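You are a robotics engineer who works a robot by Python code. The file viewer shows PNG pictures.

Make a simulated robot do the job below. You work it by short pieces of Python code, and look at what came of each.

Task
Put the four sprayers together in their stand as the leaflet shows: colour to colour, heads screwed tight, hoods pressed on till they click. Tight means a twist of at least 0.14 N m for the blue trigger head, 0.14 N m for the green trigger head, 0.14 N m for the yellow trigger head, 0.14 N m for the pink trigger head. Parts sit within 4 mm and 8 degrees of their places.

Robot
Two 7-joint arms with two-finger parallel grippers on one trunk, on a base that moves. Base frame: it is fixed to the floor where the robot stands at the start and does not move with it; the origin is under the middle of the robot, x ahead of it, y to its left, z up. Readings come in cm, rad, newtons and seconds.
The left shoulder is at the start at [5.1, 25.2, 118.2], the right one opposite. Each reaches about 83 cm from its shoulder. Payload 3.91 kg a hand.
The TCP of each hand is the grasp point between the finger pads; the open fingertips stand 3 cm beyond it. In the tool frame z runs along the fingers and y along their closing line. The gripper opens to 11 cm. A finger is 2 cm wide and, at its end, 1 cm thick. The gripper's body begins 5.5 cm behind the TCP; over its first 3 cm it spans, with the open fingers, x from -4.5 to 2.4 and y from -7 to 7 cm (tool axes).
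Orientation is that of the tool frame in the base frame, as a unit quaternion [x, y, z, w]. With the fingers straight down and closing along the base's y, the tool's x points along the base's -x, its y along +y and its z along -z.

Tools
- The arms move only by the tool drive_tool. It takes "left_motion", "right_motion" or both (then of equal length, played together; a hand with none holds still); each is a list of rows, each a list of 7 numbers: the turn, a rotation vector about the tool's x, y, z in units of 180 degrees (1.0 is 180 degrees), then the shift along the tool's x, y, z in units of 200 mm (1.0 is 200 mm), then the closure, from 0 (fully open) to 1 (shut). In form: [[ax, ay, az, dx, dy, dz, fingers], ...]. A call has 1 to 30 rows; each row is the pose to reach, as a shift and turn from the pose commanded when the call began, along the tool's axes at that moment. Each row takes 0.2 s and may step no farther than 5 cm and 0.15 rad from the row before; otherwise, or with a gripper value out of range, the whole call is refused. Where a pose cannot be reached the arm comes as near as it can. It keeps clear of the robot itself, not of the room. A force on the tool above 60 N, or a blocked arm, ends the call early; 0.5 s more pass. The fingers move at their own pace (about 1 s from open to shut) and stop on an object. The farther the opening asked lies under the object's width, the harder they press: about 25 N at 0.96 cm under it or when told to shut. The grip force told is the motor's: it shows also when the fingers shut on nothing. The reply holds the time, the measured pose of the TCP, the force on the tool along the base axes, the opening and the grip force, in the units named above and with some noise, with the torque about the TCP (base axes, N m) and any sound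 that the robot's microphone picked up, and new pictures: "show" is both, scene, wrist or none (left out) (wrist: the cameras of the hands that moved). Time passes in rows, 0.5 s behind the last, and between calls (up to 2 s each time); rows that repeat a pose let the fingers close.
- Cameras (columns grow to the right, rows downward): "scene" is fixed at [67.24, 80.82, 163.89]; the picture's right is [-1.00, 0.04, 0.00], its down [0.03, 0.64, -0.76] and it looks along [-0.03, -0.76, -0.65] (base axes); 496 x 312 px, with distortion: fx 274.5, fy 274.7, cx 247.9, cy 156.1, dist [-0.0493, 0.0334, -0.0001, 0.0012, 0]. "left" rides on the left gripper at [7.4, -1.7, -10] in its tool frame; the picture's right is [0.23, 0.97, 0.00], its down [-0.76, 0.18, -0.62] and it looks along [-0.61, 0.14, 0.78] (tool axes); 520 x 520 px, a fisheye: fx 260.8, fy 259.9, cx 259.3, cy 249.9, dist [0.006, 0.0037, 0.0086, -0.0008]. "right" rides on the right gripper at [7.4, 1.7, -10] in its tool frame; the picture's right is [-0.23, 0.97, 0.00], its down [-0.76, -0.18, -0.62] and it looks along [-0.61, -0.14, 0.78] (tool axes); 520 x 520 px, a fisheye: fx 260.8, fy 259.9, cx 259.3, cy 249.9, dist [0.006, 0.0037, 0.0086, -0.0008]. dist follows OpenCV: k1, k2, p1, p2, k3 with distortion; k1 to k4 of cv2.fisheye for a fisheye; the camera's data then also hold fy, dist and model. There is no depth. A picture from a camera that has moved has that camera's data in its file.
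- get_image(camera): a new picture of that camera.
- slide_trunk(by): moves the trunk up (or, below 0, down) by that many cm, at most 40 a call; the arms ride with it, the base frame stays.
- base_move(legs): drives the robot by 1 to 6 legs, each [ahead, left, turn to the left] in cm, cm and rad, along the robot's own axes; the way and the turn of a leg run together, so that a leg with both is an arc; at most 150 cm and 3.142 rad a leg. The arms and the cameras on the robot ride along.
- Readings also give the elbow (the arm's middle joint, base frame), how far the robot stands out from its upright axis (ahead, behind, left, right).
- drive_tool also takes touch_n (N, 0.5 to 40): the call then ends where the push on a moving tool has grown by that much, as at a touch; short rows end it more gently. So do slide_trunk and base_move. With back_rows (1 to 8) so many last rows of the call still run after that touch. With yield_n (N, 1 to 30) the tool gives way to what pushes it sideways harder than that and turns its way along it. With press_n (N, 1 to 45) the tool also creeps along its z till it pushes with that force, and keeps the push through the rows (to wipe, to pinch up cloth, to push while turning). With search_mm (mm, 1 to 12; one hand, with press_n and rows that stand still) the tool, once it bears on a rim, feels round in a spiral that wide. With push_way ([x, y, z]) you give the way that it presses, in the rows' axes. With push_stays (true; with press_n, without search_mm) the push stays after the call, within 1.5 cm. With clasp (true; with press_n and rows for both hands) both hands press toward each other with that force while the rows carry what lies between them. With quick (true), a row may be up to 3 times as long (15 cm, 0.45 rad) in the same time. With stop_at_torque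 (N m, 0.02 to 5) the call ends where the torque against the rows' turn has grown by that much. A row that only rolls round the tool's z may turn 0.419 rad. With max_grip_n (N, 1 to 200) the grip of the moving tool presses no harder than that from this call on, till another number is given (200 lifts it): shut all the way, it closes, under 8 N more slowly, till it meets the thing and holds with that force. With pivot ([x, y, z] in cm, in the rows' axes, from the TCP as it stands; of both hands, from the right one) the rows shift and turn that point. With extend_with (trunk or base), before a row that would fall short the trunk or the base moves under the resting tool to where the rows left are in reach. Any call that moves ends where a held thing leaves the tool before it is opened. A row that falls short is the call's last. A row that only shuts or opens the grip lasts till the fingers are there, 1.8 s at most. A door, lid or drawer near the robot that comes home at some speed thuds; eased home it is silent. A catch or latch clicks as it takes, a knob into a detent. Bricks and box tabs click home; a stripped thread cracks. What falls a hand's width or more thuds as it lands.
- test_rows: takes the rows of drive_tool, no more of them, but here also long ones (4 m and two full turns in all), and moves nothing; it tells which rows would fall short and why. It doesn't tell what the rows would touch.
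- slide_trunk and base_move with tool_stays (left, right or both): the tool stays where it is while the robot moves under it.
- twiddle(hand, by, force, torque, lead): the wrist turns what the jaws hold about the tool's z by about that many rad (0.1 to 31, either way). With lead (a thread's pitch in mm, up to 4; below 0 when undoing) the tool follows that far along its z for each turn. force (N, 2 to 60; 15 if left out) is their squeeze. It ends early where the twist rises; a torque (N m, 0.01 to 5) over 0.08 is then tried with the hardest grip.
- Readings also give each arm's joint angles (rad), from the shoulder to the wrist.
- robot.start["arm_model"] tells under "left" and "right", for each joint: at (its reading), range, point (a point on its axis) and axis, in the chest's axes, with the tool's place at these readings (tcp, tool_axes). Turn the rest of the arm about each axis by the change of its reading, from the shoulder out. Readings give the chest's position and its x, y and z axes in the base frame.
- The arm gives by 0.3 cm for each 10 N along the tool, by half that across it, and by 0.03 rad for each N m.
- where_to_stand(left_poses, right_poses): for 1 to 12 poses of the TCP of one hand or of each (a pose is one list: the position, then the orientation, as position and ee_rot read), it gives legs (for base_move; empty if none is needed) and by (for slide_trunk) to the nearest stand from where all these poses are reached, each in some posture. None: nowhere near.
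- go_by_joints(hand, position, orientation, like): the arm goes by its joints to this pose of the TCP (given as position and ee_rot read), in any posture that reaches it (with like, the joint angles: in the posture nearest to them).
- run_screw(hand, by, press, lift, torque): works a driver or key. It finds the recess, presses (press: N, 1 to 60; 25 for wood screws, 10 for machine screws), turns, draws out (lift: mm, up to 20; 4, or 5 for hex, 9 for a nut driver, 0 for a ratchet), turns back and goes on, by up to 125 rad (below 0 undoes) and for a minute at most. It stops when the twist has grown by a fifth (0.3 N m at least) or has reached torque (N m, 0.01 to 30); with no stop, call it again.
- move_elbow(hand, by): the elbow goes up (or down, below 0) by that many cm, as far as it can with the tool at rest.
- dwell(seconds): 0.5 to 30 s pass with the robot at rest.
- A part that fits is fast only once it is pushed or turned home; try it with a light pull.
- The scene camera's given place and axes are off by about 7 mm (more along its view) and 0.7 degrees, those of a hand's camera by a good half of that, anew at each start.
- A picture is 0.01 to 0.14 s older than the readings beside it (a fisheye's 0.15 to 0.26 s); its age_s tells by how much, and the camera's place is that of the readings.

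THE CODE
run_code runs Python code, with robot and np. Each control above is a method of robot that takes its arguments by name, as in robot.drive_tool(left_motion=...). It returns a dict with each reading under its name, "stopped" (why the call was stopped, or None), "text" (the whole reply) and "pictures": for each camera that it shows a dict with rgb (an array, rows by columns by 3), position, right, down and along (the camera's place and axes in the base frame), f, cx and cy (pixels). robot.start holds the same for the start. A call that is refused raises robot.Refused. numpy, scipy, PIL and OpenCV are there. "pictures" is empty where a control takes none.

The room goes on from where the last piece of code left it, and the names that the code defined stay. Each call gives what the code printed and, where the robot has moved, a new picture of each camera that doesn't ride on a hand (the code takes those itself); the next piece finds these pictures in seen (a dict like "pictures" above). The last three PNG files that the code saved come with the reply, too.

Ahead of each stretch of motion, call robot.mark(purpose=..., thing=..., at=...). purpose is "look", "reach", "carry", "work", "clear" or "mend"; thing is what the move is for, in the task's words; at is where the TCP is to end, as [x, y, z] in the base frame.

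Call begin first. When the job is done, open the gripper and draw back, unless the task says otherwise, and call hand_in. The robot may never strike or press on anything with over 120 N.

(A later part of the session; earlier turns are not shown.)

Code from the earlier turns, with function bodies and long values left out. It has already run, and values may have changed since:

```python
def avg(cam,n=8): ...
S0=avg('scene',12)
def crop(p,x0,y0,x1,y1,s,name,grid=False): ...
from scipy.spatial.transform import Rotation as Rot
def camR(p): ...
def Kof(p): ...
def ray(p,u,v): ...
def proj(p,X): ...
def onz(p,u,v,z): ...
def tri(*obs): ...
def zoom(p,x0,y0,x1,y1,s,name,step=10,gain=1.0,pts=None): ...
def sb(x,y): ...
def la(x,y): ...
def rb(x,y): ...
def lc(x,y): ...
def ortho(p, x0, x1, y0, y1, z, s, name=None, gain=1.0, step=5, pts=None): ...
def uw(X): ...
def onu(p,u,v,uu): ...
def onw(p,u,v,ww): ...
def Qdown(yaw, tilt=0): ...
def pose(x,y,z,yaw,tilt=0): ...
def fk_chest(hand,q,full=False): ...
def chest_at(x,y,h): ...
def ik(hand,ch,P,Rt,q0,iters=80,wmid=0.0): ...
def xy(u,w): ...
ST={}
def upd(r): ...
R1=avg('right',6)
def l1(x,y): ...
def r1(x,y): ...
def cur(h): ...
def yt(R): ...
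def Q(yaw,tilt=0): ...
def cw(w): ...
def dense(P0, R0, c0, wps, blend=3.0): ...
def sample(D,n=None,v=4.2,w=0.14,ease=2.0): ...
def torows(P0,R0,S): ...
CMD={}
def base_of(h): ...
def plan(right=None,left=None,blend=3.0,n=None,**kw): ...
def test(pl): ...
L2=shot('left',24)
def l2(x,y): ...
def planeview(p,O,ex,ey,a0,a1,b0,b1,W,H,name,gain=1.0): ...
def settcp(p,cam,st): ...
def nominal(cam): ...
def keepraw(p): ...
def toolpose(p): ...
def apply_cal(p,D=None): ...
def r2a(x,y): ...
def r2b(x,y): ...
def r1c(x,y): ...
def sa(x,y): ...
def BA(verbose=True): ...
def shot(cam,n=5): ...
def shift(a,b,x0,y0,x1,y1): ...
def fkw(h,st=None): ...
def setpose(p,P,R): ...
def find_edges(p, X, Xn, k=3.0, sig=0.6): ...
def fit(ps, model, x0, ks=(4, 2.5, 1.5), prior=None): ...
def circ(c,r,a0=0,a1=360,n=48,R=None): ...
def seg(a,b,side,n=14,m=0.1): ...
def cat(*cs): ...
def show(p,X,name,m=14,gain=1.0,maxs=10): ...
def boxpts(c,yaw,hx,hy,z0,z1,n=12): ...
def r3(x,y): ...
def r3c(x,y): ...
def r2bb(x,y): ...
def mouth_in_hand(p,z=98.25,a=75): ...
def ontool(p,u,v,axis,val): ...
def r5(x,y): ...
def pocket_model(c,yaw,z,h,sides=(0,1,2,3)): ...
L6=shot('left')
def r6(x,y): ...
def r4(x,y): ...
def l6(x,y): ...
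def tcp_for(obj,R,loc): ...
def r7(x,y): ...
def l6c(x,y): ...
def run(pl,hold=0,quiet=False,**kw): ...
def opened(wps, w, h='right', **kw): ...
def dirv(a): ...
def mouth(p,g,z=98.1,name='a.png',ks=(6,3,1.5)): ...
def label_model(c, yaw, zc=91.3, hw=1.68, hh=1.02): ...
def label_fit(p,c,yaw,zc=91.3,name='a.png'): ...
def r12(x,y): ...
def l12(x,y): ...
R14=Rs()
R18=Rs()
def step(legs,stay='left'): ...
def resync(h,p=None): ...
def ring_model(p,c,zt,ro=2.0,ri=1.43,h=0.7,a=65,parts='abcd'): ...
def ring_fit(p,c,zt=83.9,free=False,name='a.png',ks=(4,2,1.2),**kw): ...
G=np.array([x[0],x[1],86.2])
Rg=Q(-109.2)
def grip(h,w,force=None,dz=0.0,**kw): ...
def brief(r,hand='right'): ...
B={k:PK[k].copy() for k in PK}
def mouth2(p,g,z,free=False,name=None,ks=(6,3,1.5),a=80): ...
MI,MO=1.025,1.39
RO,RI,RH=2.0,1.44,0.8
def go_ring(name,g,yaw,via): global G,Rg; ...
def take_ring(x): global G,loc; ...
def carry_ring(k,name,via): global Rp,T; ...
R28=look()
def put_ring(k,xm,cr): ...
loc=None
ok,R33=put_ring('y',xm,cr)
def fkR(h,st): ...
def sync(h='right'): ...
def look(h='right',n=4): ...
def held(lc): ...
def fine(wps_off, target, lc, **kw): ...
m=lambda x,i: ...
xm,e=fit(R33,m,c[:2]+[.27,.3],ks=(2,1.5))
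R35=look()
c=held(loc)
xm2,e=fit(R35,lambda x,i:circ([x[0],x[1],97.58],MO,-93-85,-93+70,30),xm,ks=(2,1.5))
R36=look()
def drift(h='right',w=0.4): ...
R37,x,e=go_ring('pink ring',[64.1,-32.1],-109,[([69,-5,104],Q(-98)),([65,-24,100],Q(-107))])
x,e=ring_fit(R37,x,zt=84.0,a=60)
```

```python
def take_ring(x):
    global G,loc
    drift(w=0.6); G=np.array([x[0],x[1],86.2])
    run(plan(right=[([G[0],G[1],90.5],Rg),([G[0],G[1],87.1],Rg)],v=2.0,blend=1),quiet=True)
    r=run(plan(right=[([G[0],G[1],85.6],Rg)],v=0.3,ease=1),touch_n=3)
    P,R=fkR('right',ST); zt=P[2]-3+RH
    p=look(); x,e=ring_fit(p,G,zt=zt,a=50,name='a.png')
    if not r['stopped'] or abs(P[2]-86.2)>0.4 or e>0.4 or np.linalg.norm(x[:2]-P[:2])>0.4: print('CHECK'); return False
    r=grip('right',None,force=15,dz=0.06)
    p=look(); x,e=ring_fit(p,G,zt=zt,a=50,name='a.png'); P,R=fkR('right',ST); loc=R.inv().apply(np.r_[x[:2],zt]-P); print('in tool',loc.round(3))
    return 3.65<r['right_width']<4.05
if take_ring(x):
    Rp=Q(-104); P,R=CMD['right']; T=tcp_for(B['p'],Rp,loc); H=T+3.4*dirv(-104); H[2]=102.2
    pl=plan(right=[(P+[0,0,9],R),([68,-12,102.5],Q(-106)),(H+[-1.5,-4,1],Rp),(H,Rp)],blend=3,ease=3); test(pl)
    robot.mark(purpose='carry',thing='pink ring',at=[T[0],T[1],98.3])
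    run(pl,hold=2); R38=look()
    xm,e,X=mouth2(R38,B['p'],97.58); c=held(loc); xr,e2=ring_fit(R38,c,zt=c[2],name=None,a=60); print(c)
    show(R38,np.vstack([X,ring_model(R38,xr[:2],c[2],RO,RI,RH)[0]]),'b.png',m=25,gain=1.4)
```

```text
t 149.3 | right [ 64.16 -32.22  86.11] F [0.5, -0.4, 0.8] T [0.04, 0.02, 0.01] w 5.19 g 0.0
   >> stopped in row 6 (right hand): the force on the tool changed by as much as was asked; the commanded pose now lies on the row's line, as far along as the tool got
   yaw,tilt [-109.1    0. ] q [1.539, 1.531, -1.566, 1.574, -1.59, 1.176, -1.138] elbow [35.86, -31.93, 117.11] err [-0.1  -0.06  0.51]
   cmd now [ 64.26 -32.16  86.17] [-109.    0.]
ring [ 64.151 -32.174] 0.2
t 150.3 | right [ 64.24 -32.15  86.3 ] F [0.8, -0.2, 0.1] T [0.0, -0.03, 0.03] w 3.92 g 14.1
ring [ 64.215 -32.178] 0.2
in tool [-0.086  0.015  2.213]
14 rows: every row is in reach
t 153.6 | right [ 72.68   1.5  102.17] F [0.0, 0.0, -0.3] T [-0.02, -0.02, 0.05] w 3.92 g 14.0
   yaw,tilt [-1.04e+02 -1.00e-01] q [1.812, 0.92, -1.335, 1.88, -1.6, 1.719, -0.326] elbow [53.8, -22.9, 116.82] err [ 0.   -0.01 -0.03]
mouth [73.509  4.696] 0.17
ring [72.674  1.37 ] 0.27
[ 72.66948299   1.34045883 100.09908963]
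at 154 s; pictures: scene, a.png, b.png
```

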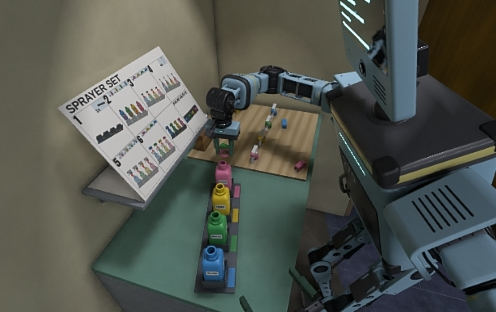

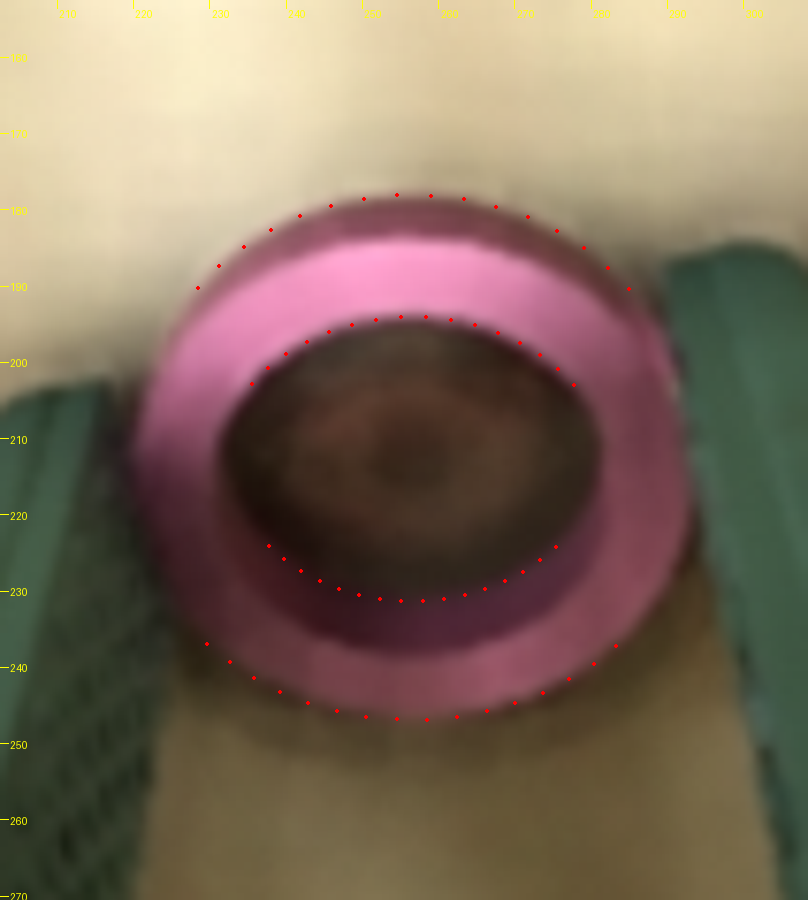

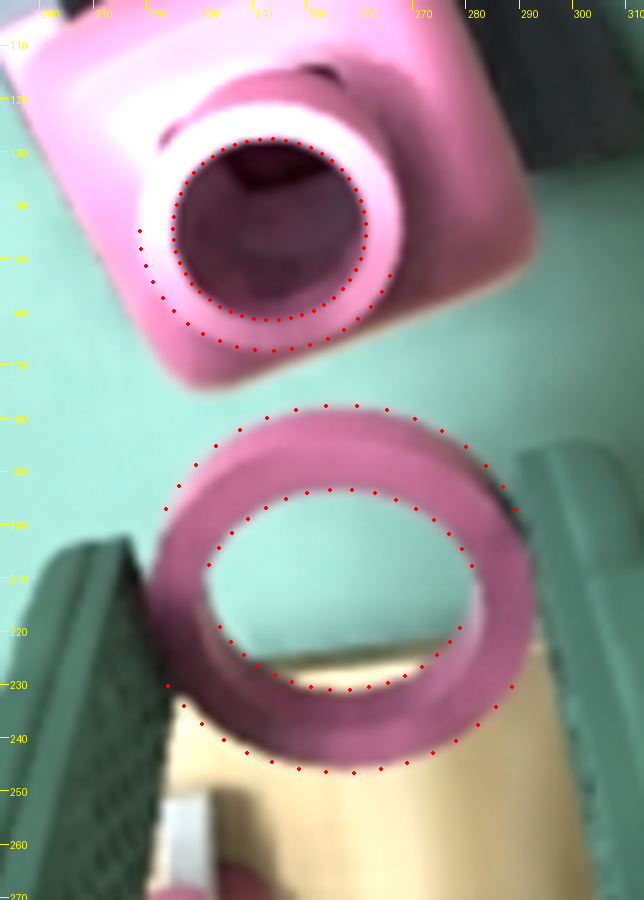

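```python
P,R=fkR('right',ST); loc=R.inv().apply(np.r_[(xr[:2]+c[:2])/2,c[2]]-P)
r=fine([(1,-0.3),(1,-1.05)],xm,loc,v=1.5,blend=0.4,hold=1,quiet=True)
r=fine([(0.85,-0.25),(0.85,-3.6)],xm,loc,v=0.33,ease=1,blend=0.05,touch_n=4)
R39=look(); zoom(R39,190,140,320,270,5,'a.png',gain=1.2); print(held(loc))
```

```text
correction [0.84 3.34 0.  ]
correction [0.07 0.14 0.  ]
t 156.6 | right [ 73.3   5.1 100.8] F [-0.8, 0.7, 0.0] T [0.01, 0.02, 0.0] w 3.92 g 13.8
   >> stopped in row 5 (right hand): the force on the tool changed by as much as was asked; the commanded pose now lies on the row's line, as far along as the tool got
   yaw,tilt [-1.04e+02 -1.00e-01] q [1.787, 0.822, -1.351, 1.841, -1.637, 1.702, -0.272] elbow [55.7, -20.23, 116.08] err [-0.27  0.13  3.25]
   cmd now [ 73.57   4.97 100.67] [-104.    0.]
[73.40803902  4.83720724 98.42384899]
at 157 s; pictures: scene, a.png
```

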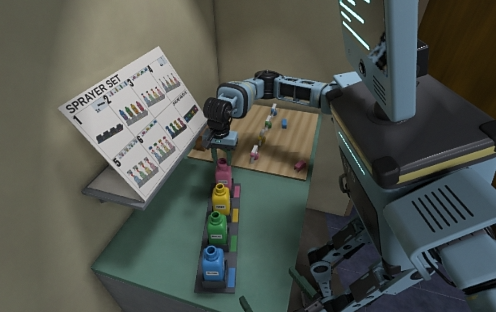

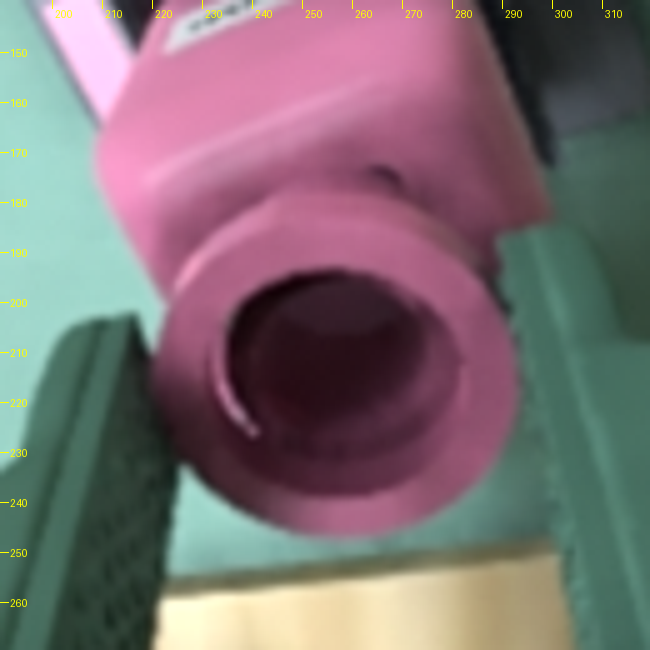

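```python
robot.mark(purpose='mend',thing='pink ring',at=[73.5,4.8,98.3])
r=fine([(0.3,0.12),(0.8,0.15),(0.8,-3.0)],xm,loc,v=0.25,ease=1,blend=0.03,touch_n=4)
R40=look(); zoom(R40,190,140,320,270,5,'a.png',gain=1.2); print(held(loc))
```

```text
correction [ 0.1  -0.14  0.  ]
t 159.8 | right [73.49  4.83 98.25] F [0.8, 0.0, 0.7] T [-0.01, 0.02, -0.02] w 3.92 g 14.1
   >> stopped in row 14 (right hand): the force on the tool changed by as much as was asked; the commanded pose now lies on the row's line, as far along as the tool got
   yaw,tilt [-1.04e+02 -1.00e-01] q [1.745, 0.824, -1.368, 1.838, -1.677, 1.662, -0.279] elbow [55.45, -20.55, 114.83] err [-0.16 -0.03  0.58]
   cmd now [73.65  4.86 98.26] [-104.    0.]
[73.46322147  4.78686408 96.0170948 ]
at 160 s; pictures: scene, a.png
```

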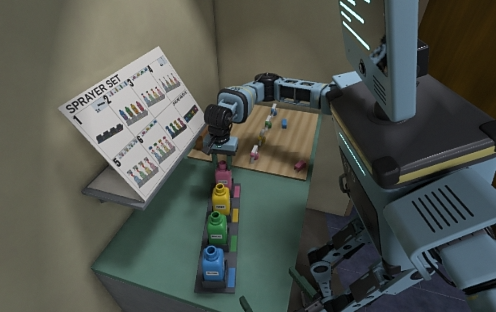

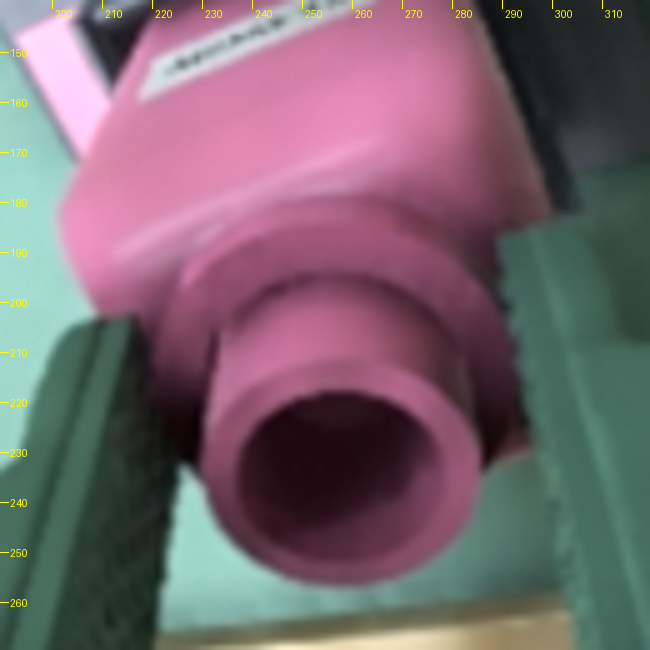

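```python
B['p']=np.r_[held(loc)[:2],0]
L40=shot('left',10); S40=shot('scene',10)
zoom(R14,380,30,510,205,6,'a.png'); zoom(R28,440,120,520,350,5,'b.png'); zoom(R18,440,240,520,350,8,'c.png')
```

```text
at 160 s; pictures: a.png, b.png, c.png
```

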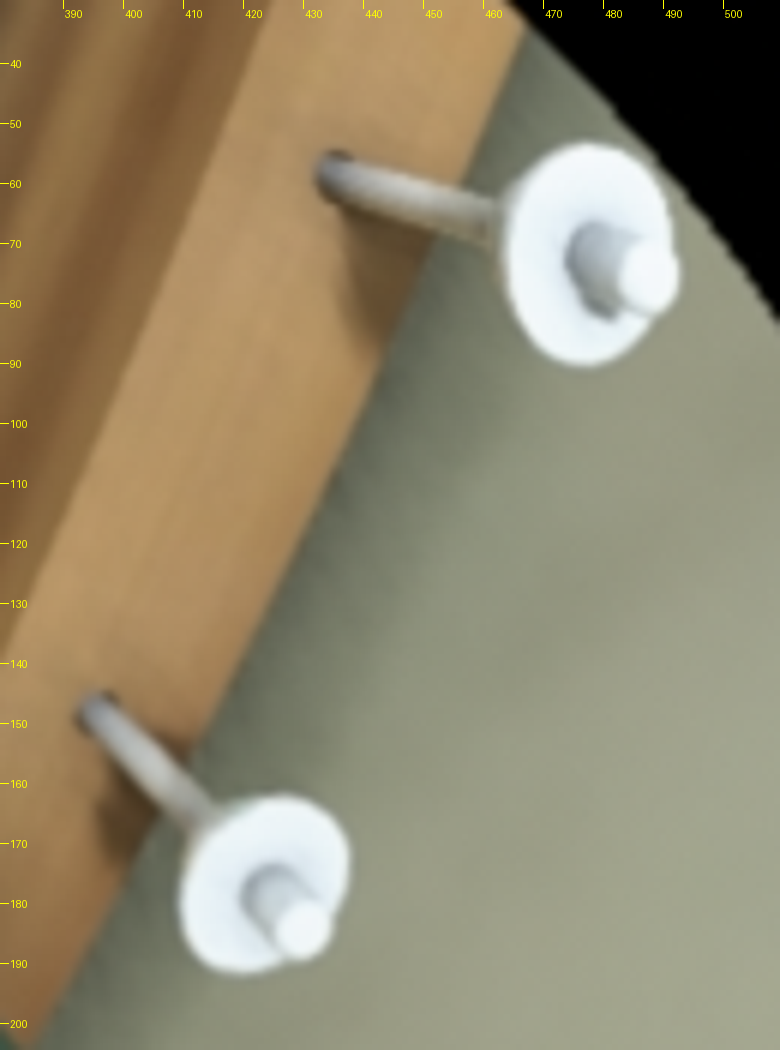

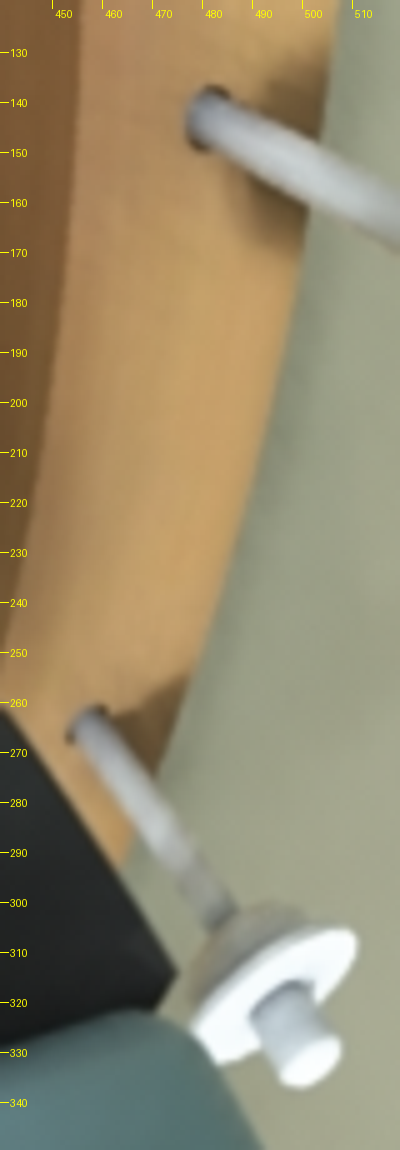

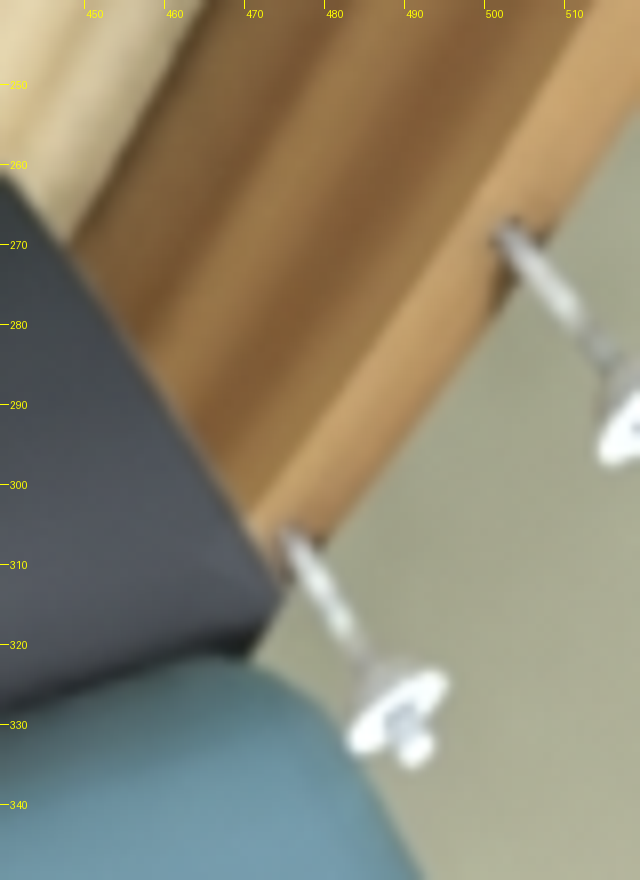

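```python
def z_(p,x0,y0,s): return lambda x,y:(p,x0+x/s-.5,y0+y/s-.5)
a14=z_(R14,380,30,6); a28=z_(R28,440,120,5); a18=z_(R18,440,240,8)
for p in (R1,L2,L6,S0): apply_cal(p)
o={'t2 top':tri(a14(650,278),a28(309,1061),l6c(610,559)),'t2 flange':tri(a14(590,254),a28(275,997),l6c(614,544),r1c(91,1216) if 0 else (S0,211.7,105.3)),'t2 hole':tri(a14(336,176),a28(88,724),a18(506,233)),
 't3 top':tri(a14(302,930),a18(416,749),l6c(523,555)),'t3 flange':tri(a14(265,884),a18(398,713),(S0,218.7,97)),'t3 hole':tri(a14(96,711),a18(294,539)),
 't1 flange':tri(l2(144,155),l6c(712,552)),'t1 hole':tri(a28(209,118),l2(171,107)),'t4 flange':tri((S0,225,89),l6c(447,534))}
for k,v in o.items(): print(k,v,uw(v[0]))
for k in('t2','t3'):
    F=o[k+' flange'][0]; Tp=o[k+' top'][0]
    print(k,fit(R14,lambda x,i:circ([x[0],x[1],F[2]],x[2]),[F[0],F[1],1.3]),fit(R14,lambda x,i:circ([x[0],x[1],Tp[2]],x[2]),[Tp[0],Tp[1],.42],ks=(2,1.5)))
print('rack top',tri(a14(525,30),l6c(0,0)) if 0 else '', uw(onz(*a14(8,650),o['t2 hole'][0][2])),uw(onz(*a14(220,690),o['t2 hole'][0][2])))
ch=chest_at(*ST['robot x, y, heading']); print(ST['chest position'],ch[0],uw(ch[0]+ch[1]@np.array([2,-25.2,0])))
```

```text
t2 top (array([ 79.45, -37.11,  98.28]), [0.1, 0.2, 0.26]) [87.2 -9.2 98.3]
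t2 flange (array([ 79.48, -37.13,  97.43]), [0.04, 0.27, 0.23, 0.22]) [87.2 -9.2 97.4]
t2 hole (array([ 77.4 , -39.25,  93.2 ]), [2.51, 3.3, 5.33]) [ 86.  -11.9  93.2]
t3 top (array([ 74.71, -48.08,  98.81]), [3.07, 4.7, 1.98]) [ 86.3 -21.1  98.8]
t3 flange (array([ 74.78, -47.99,  97.58]), [2.98, 4.84, 2.16]) [ 86.3 -21.   97.6]
t3 hole (array([ 69.94, -43.95,  97.95]), [3.25, 3.25]) [ 80.4 -18.8  98. ]
t1 flange (array([ 82.59, -28.9 ,  97.43]), [0.34, 0.34]) [87.5 -0.4 97.4]
t1 hole (array([ 82.64, -28.42,  92.5 ]), [0.22, 0.22]) [87.4  0.  92.5]
t4 flange (array([ 73.31, -54.95,  97.28]), [0.21, 0.21]) [ 87.2 -28.1  97.3]
t2 (array([ 79.52148818, -36.99620817,   1.41179704]), 0.23855787753414687) (array([ 79.59319974, -37.11832532,   0.46780514]), 0.20531777438950619)
t3 (array([ 74.88197976, -47.66387212,   1.41931802]), 0.14606299071593543) (array([ 74.65085535, -48.05552936,   0.44329799]), 0.01814202681623663)
rack top  [ 84.8 -17.5  93.2] [ 88.5 -16.9  93.2]
[26.92, 25.96, 119.59] [ 26.8157594   26.02998508 118.83      ] [ 28.1  10.7 118.1]
at 160 s; pictures: none, as the robot has not moved
```

```python
TB={1:np.r_[xy(87.3,-0.1),97.4],2:np.array([79.5,-37.1,97.4]),3:np.r_[xy(87.2,-18.6),97.4],4:np.array([73.3,-54.95,97.4])}
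def tube_tcp(F,yaw,tilt,gap=0.15):
    t=np.radians(tilt); fc=-np.cos(t)+3*np.sin(t); up=-np.sin(t)-3*np.cos(t)
    f=fc+np.interp(tilt,[0,10,20,30,40],[1.0,0.65,0.38,0.24,0.15])
    return np.array(F)-f*dirv(yaw)+[0,0,gap-up]
P0,R0_=CMD['right']
for k,yaw,tilt in[(4,-66,30),(4,-66,35),(3,-60,18),(3,-60,23),(2,-54,10),(1,-50,5)]:
    Rt=Q(yaw,tilt); G=tube_tcp(TB[k],yaw,tilt); zt=Rt.apply([0,0,1])
    print(k,yaw,tilt,G.round(1),end=' ')
    test(plan(right=[(P0+[0,0,6],R0_),([68,-22,106],Q(-85,tilt/2)),(G-6*zt,Rt),(G,Rt),(G+[0,0,11],Rt)],blend=1))
```

```text
4 -66 30 [ 72.9 -54.2 100.6] 21 rows: every row is in reach
4 -66 35 [ 72.9 -53.9 100.6] 21 rows: every row is in reach
3 -60 18 [ 76.2 -45.6 100.7] 20 rows: every row is in reach
3 -60 23 [ 76.1 -45.5 100.7] 20 rows: every row is in reach
2 -54 10 [ 79.4 -36.9 100.7] 18 rows: every row is in reach
1 -50 5 [ 82.5 -28.4 100.6] 18 rows: every row is in reach
at 160 s; pictures: scene
```

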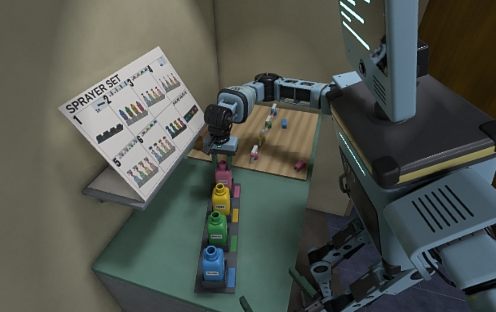

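```python
drift()
P0,R0_=CMD['right']
tyaw,ttilt=-66,32; Rt=Q(tyaw,ttilt); G=tube_tcp(TB[4],tyaw,ttilt); zt=Rt.apply([0,0,1])
pl=opened([(P0+[0,0,5.5],R0_),([66,-8,105],Q(-95,8),cw(4)),([67,-36,106],Q(-75,25),cw(2.6)),(G-4.5*zt+[0,0,0.5],Rt,cw(2.4))],5.2,blend=3,ease=3); test(pl)
robot.mark(purpose='reach',thing='dip tube',at=list(G))
r=run(pl,hold=2)
R41=look(); zoom(R41,100,40,420,310,4,'a.png',step=20)
```

```text
20 rows: every row is in reach
t 164.6 | right [ 71.94 -51.87 105.07] F [0.3, -0.2, -0.4] T [0.0, 0.01, 0.0] w 2.46 g 0.1
   yaw,tilt [-65.9  32.2] q [1.738, 1.428, -1.264, 1.096, -2.08, 1.299, -2.239] elbow [39.14, -30.96, 118.72] err [0.   0.02 0.13]
at 165 s; pictures: scene, a.png
```

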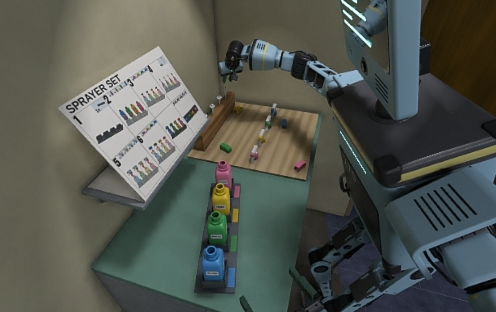

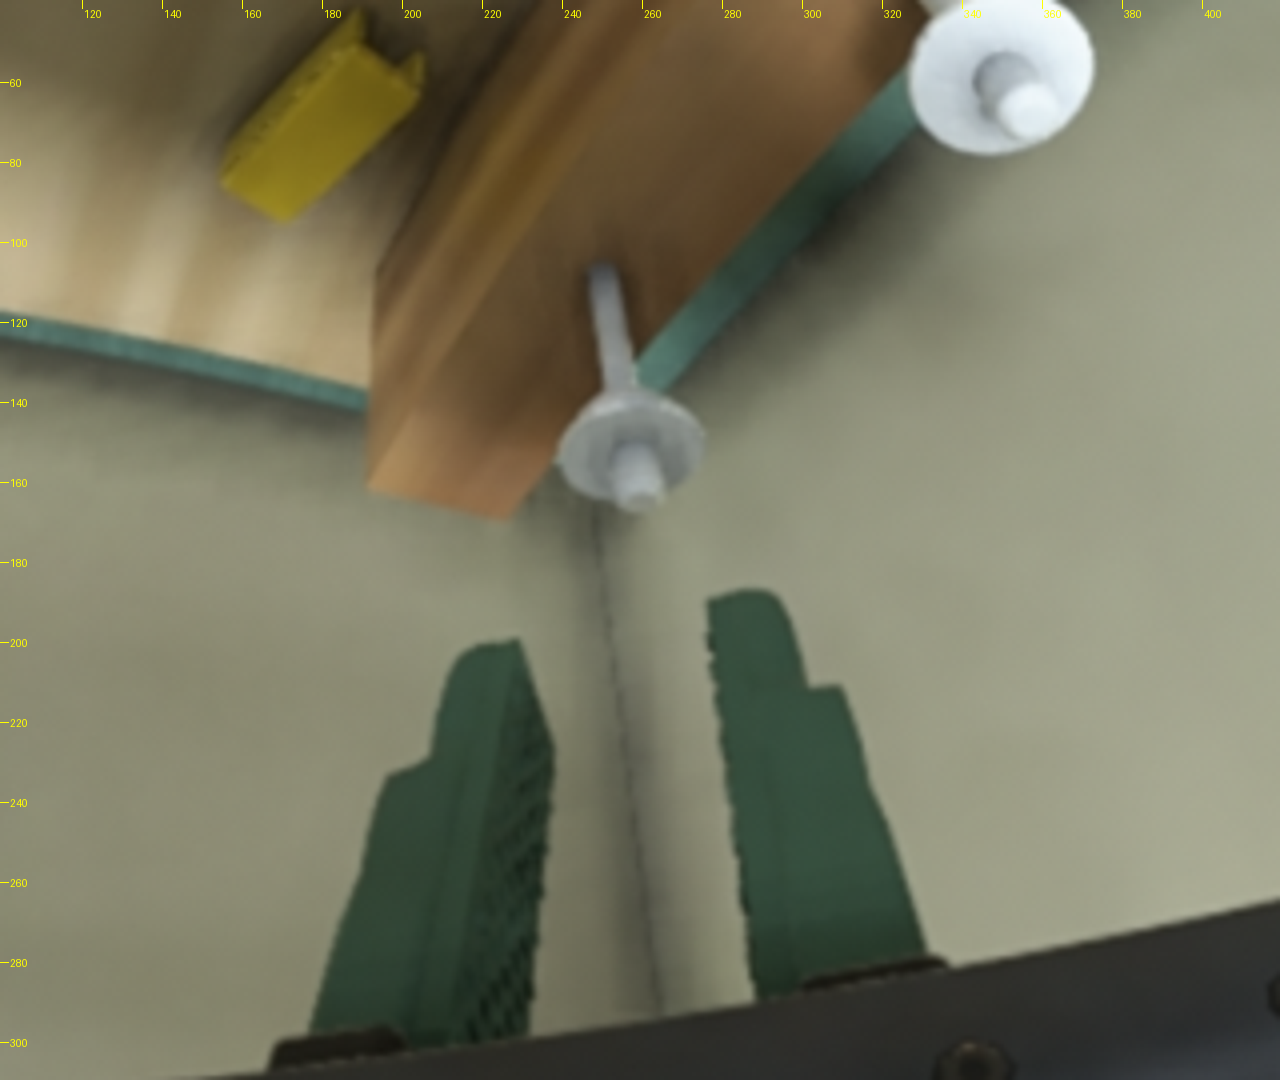

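```python
a41=z_(R41,100,40,4)
for nm,ps,g in[('t3',[R41,R14],TB[3]),('t3',[R41,R18],TB[3])]:
    try: print(nm,fit(ps,lambda x,i:circ(x[:3],x[3]),[*tri(a41(1002,74),a14(265,884))[0],1.4],ks=(3,2,1.2)))
    except Exception as ex: print(ex)
print(tri(a41(1002,74),a14(265,884)),tri(a41(1025,112),a14(302,930)),tri(a41(631,448),a18(398,713)),tri(a41(641,496),a18(416,749)))
def flange_fit(p,g,z=None,name='a.png',r=1.40,ks=(4,2,1.2)):
    if z is None: m=lambda x,i:circ(x[:3],r); x0=g
    else: m=lambda x,i:circ([x[0],x[1],z],x[2]); x0=[g[0],g[1],r]
    x,e=fit(p,m,x0,ks=ks); print('flange',x.round(3),round(e,2))
    if name: show(p,m(x,0)[0],name,m=30)
    return x
g=onz(*a41(631,448),97.4); flange_fit(R41,g,97.4); flange_fit(R41,g,name=None); flange_fit(R41,onz(*a41(1002,74),97.4),97.4,name=None)
print('hole',onz(*a41(601,272),92.4),'stub top',onz(*a41(641,496),98.3))
```

```text
t3 (array([ 76.65892473, -45.86320909,  97.06274841,   1.3609661 ]), 0.3694337634441052)
t3 (array([ 76.39491877, -45.71985648,  97.45907067,   1.31369854]), 0.25440735802975556)
(array([ 76.66, -45.78,  97.14]), [0.09, 0.09]) (array([ 76.56, -45.77,  98.24]), [0.1, 0.1]) (array([ 73.35, -53.98,  97.54]), [0.01, 0.01]) (array([ 73.51, -54.3 ,  98.36]), [0.01, 0.01])
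flange [ 73.416 -54.143   1.318] 0.31
flange [ 73.706 -54.966  96.632] 0.31
flange [ 76.433 -45.744   1.323] 0.19
hole [ 73.39848299 -54.07781399  92.4       ] stub top [ 73.53928277 -54.36895232  98.3       ]
at 165 s; pictures: a.png
```

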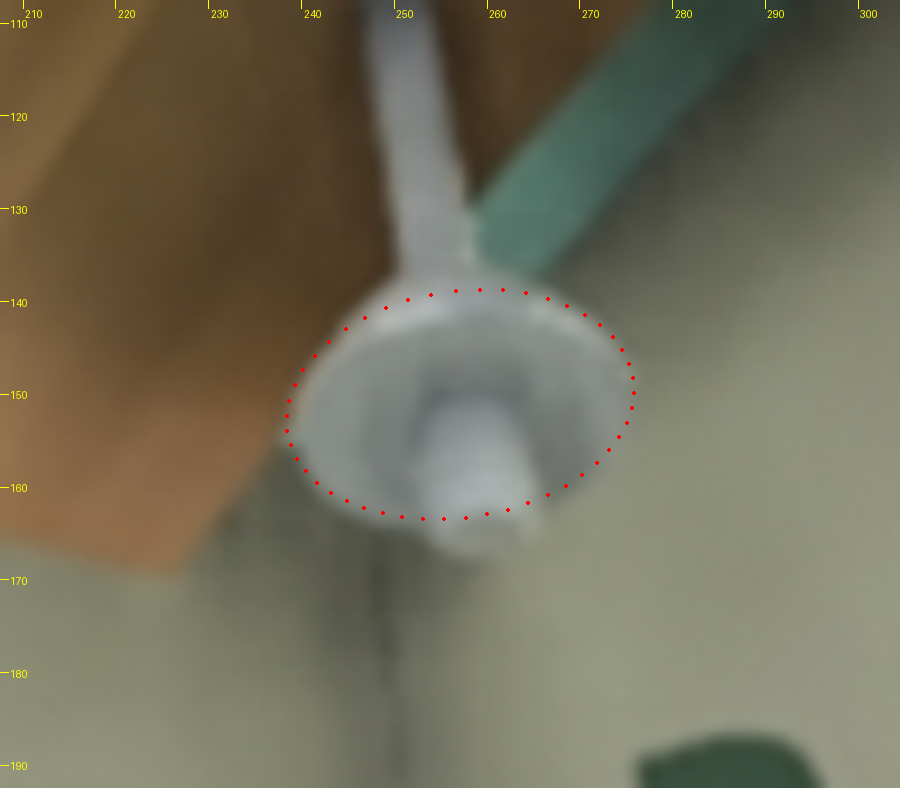

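```python
FR=1.35
def tube_down(F):
    global G
    drift(w=0.6); G=tube_tcp(F,tyaw,ttilt,gap=0)
    run(plan(right=[(G+[0,0,2.0],Rt,cw(2.0)),(G+[0,0,0.7],Rt,cw(1.9))],v=1.5,blend=0.7),quiet=True)
    r=run(plan(right=[(G+[0,0,-0.5],Rt)],v=0.25,ease=1),touch_n=2.5)
    p=look(); P,R=fkR('right',ST); corner=P+R.apply([1,0,3]); print('corner',corner.round(2))
    return p,corner,r
R42,corner,r=tube_down([73.5,-54.3,97.3])
zoom(R42,190,90,330,260,6,'a.png',pts=proj(R42,np.vstack([circ([73.5,-54.3,corner[2]],FR)[0],circ([73.5,-54.3,corner[2]+.9],.45,n=16)[0]])))
```

```text
t 167.7 | right [ 73.08 -53.45 100.43] F [0.5, -0.2, 1.3] T [-0.01, 0.01, 0.02] w 2.03 g 0.1
   >> stopped in row 5 (right hand): the force on the tool changed by as much as was asked; the commanded pose now lies on the row's line, as far along as the tool got
   yaw,tilt [-65.9  32.1] q [1.655, 1.353, -1.283, 0.937, -2.049, 1.164, -2.271] elbow [41.45, -30.27, 117.2] err [-0.03 -0.03  0.56]
   cmd now [ 73.11 -53.42 100.47] [-66.  32.]
corner [ 73.37 -54.2   97.42]
at 168 s; pictures: scene, a.png
```

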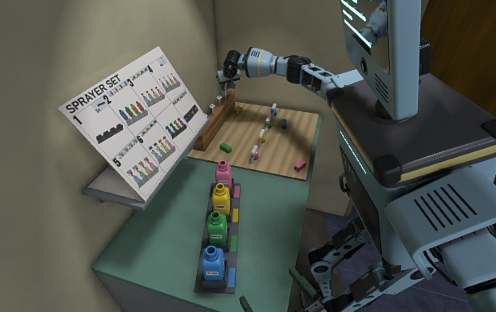

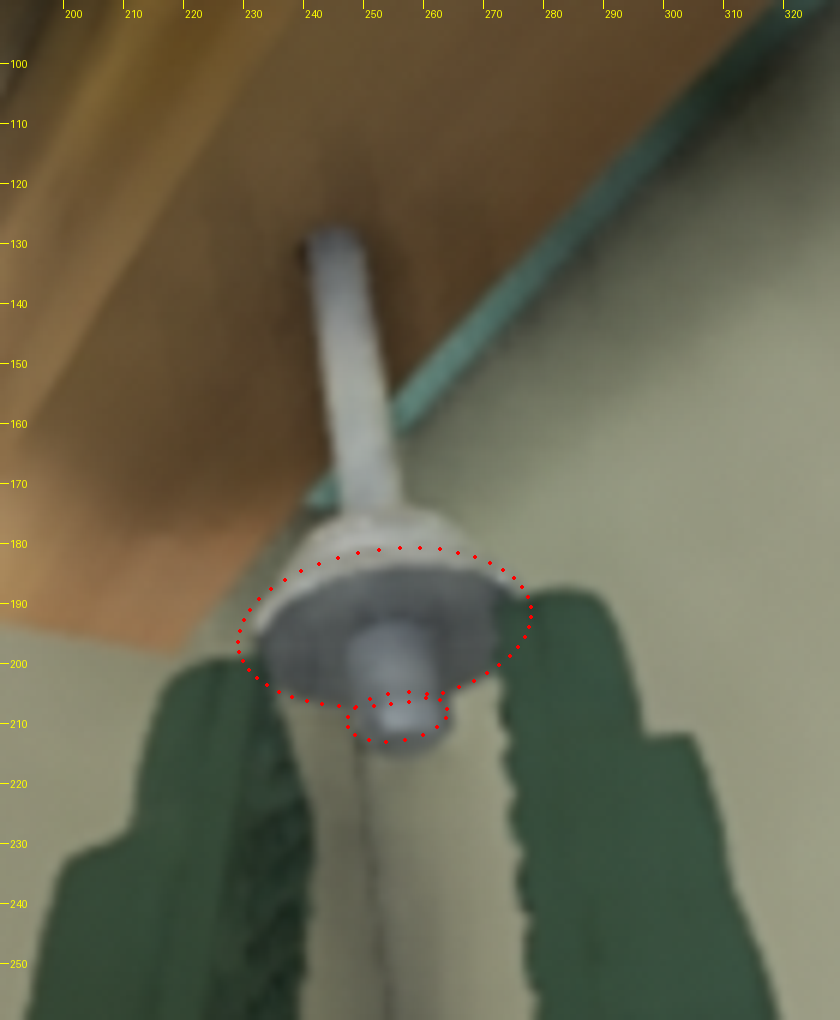

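```python
r=grip('right',None,force=20,dz=0.04)
R43=look()
P,R=CMD['right']
robot.mark(purpose='carry',thing='dip tube',at=[75.3,39.8,100.9])
if 0.6<r['right_width']<1.1:
    r=run(plan(right=[(P+[0,0,11],R)],v=1.8,ease=2),hold=1)
R44=look(); L44=shot('left')
zoom(R43,190,90,330,260,4,'a.png'); zoom(R44,160,20,360,260,4,'b.png'); zoom(L44,130,40,210,140,9,'c.png',gain=1.4)
```

```text
t 168.7 | right [ 73.06 -53.49 100.65] F [0.1, 0.6, -0.6] T [0.03, -0.01, 0.01] w 0.81 g 18.9
t 171.0 | right [ 73.24 -53.27 111.47] F [-1.1, -0.7, -0.4] T [0.01, -0.01, -0.04] w 0.81 g 18.6
   yaw,tilt [-65.9  32.1] q [1.895, 1.316, -1.178, 0.904, -2.182, 1.426, -2.412] elbow [42.81, -29.89, 119.8] err [ 0.13  0.15 -0.04]
at 171 s; pictures: scene, a.png, b.png, c.png
```

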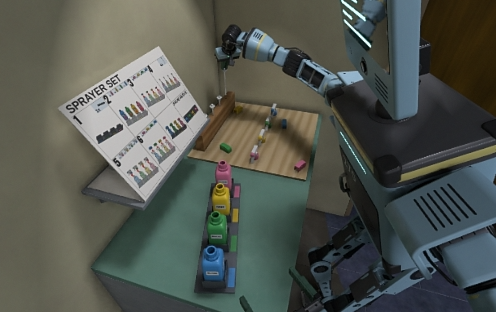

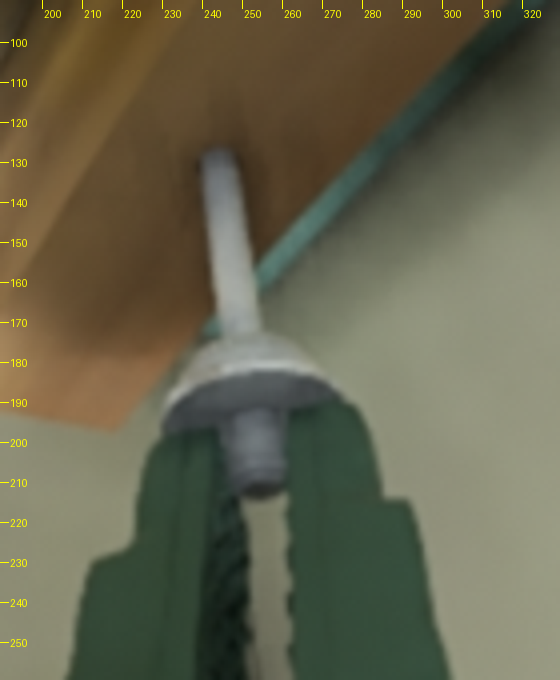

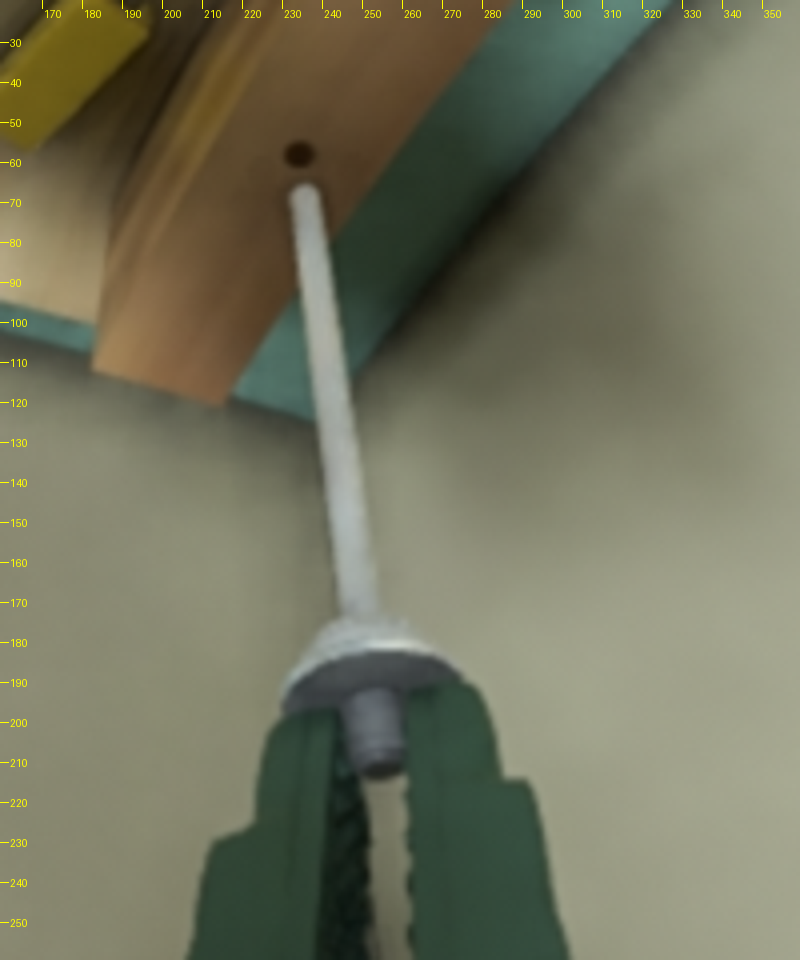

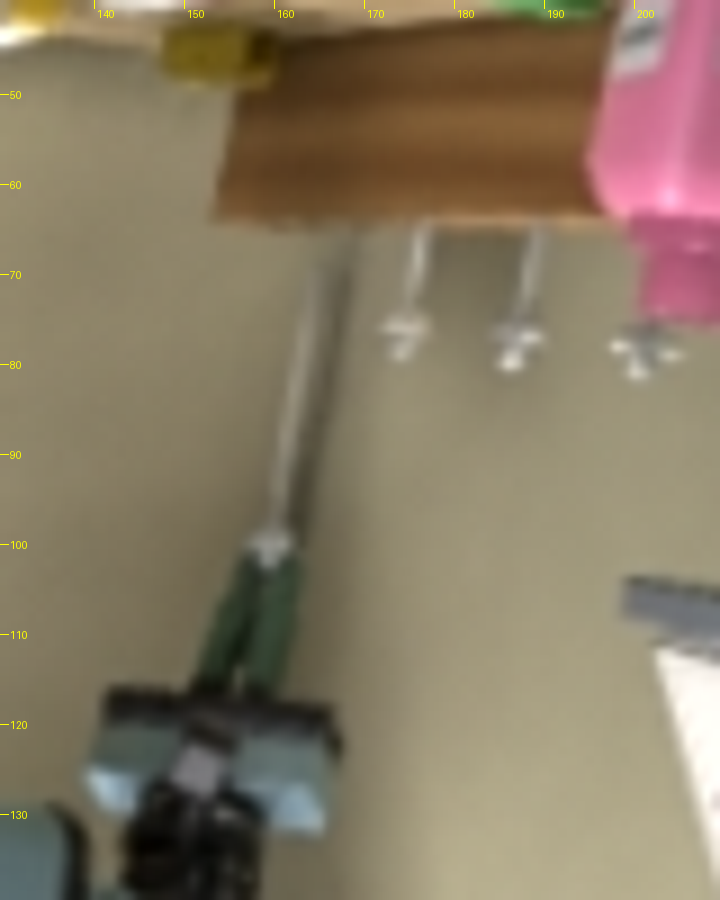

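```python
a44=z_(R44,160,20,4)
P,R=fkR('right',ST); corner=P+R.apply([1,0,3])
Fc=onz(*a44(372,692),corner[2]-0.06); print('flange',Fc,(Fc-corner)@dirv(tyaw),(Fc-corner)@dirv(tyaw+90))
def onvert(p,u,v,c):
    d_=ray(p,u,v); t=((np.array(c[:2])-p['position'][:2])@d_[:2])/(d_[:2]@d_[:2]); return p['position']+t*d_
tip=onvert(*a44(305,196),Fc); print('tip',tip,Fc[2]-tip[2])
print('hole',tri(a44(299,154),a41(601,272)),'L',onvert(L44,163.8,68,Fc))
lF=R.inv().apply(Fc-P); lT=R.inv().apply(np.r_[Fc[:2],tip[2]]-P)
Rp=Q(-30,ttilt); T=tcp_for([*B['b'][:2],99.2],Rp,lT); print(T)
pl=plan(right=[([66,-35,117],Q(-58,ttilt)),([64,0,118],Q(-45,ttilt)),([70,30,118],Rp),(T+[0,0,1],Rp),(T,Rp)],blend=4,ease=3); test(pl);
```

```text
flange [ 73.50060125 -53.85059622 108.39918038] -0.04398207101080558 0.05233954087038384
tip [ 73.51178903 -53.84725947  95.2156805 ] 13.1834998725639
hole (array([ 73.68, -54.67,  91.58]), [0.07, 0.07]) L [ 72.60710943 -53.98698458  93.95868654]
[ 75.08360776  39.88987732 115.51749277]
27 rows: right hand would fall short: row 25, 26, 27 (row 25: the arm would meet the robot's body; short by 1.2 cm and 0.0 rad; no clear posture reaches the last pose from here; it does with the base 7.1 cm ahead and 7.1 to the left; it does with the tool turned by [0.227, 0.087, 0.105] rad about the base axes; with extend_with the robot looks for a place from which the rows are in reach)
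at 171 s; pictures: scene
```

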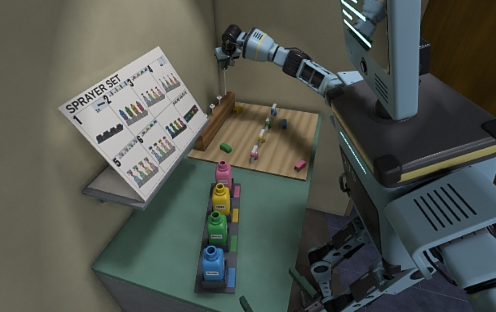

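```python
for yw in(0,15,30):
    Rp=Q(yw,ttilt); T=tcp_for([*B['b'][:2],113.2],Rp,lF)
    pl=plan(right=[([66,-35,117.5],Q(-58,ttilt)),([66,0,118],Q(-30,ttilt)),([71,30,118],Rp),(T+[0,0,1],Rp),(T,Rp)],blend=4,ease=3); print(yw,end=' '); test(pl)
    test(plan(right=[([66,-35,117.5],Q(-58,ttilt)),([66,0,118],Q(-30,ttilt)),([71,30,118],Rp),(T,Rp),(T-[0,0,16],Rp)],blend=1))
```

```text
0 27 rows: every row is in reach
29 rows: every row is in reach
15 27 rows: every row is in reach
29 rows: every row is in reach
30 27 rows: every row is in reach
29 rows: every row is in reach
at 171 s; pictures: scene
```

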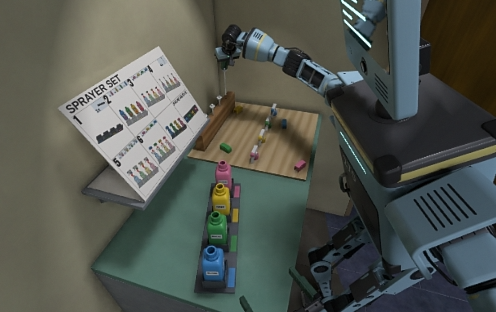

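```python
Rp=Q(10,ttilt); T=tcp_for([*B['b'][:2],113.2],Rp,lF)
pl=plan(right=[([66,-35,117.5],Q(-58,ttilt)),([66,0,118],Q(-30,ttilt)),([71,30,118],Rp),(T+[0,0,1],Rp),(T,Rp)],blend=4,ease=3)
r=run(pl,hold=2)
R45=look(); L45=shot('left'); Fc=held(lF); print(Fc)
X=np.vstack([circ([*B['b'][:2],97.6],MI)[0],np.linspace(Fc,Fc-[0,0,14],8)])
show(R45,X,'a.png',m=30); show(L45,X,'b.png',m=30,gain=1.3)
```

```text
t 176.8 | right [ 75.27  39.4  116.43] F [0.2, -0.7, -0.1] T [0.0, 0.0, 0.0] w 0.81 g 19.3
   yaw,tilt [10.  32.3] q [2.265, -0.052, -1.564, 1.407, -1.785, 1.492, -1.787] elbow [60.66, 7.2, 130.13] err [ 0.26 -0.02  0.1 ]
[ 75.88787398  39.63680418 113.26660811]
at 177 s; pictures: scene, a.png, b.png
```

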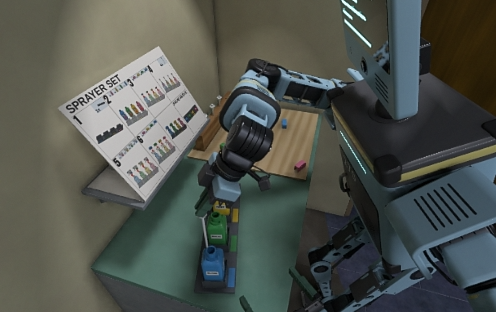

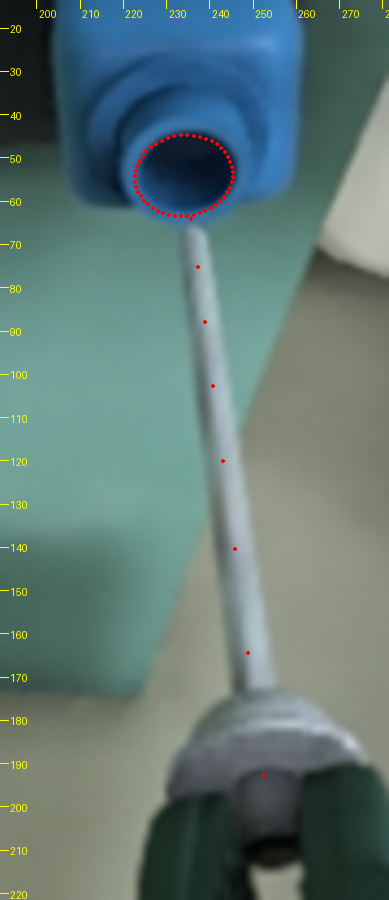

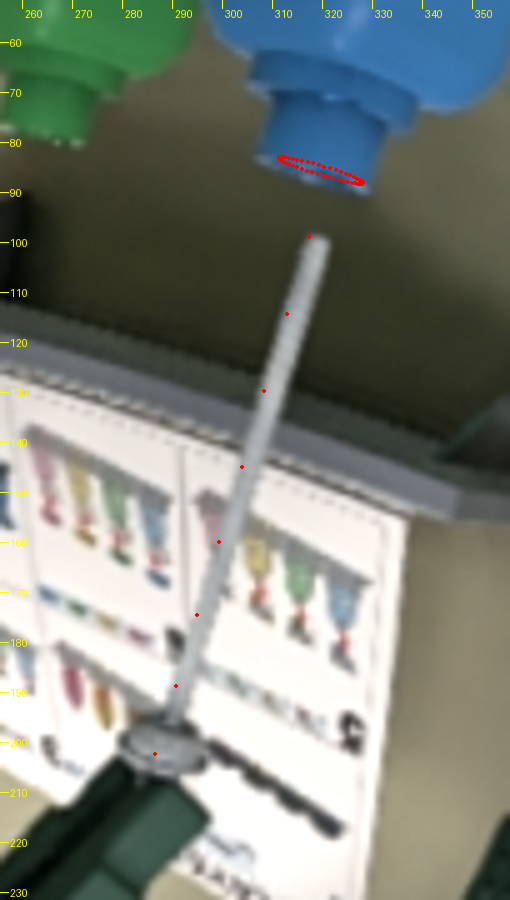

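```python
mo=tri((R45,234,54),(L45,318.3,86.3)); tp=tri((R45,236,67.5),(L45,319,99.5)); fl=tri((R45,252.6,192.5),(L45,288.3,202.6)); print(mo,tp,fl,Fc)
P,R=fkR('right',ST)
bias=np.r_[B['b'][:2],97.6]-mo[0]; print('bias',bias)
lF=R.inv().apply(fl[0]+bias*[1,1,0]-P); lT=R.inv().apply(tp[0]+bias*[1,1,0]-P); print(held(lF),held(lT))
dz=97.6+0.15-held(lF)[2]; print(dz)
r=fine([(1,-0.8),(1,dz+2.2)],B['b'],0.7*lF+0.3*lT,v=1.8,blend=0.3,hold=1)
R46=look(); L46=shot('left'); print(held(lF))
zoom(L46,285,55,355,130,10,'b.png',gain=1.4); zoom(R46,200,120,310,240,7,'a.png',gain=1.3)
```

```text
(array([75.56, 39.57, 97.75]), [0.02, 0.02]) (array([76.22, 39.61, 99.28]), [0.04, 0.04]) (array([ 76.08,  39.7 , 113.21]), [0.07, 0.07]) [ 75.88787398  39.63680418 113.26660811]
bias [ 0.13127044  0.02211745 -0.15      ]
[ 76.21127044  39.72211745 113.21      ] [76.35127044 39.63211745 99.28      ]
-15.459999999999994
correction [-0.56 -0.1   0.  ]
t 179.2 | right [ 74.66  39.3  103.12] F [-0.4, -0.4, -0.3] T [0.05, -0.01, 0.01] w 0.81 g 19.5
   yaw,tilt [10.  32.3] q [2.08, -0.047, -1.737, 1.522, -1.979, 1.358, -1.609] elbow [61.89, 7.2, 123.57] err [ 0.21 -0.02  0.05]
[75.63908869 39.5633361  99.94737027]
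at 179 s; pictures: scene, b.png, a.png
```

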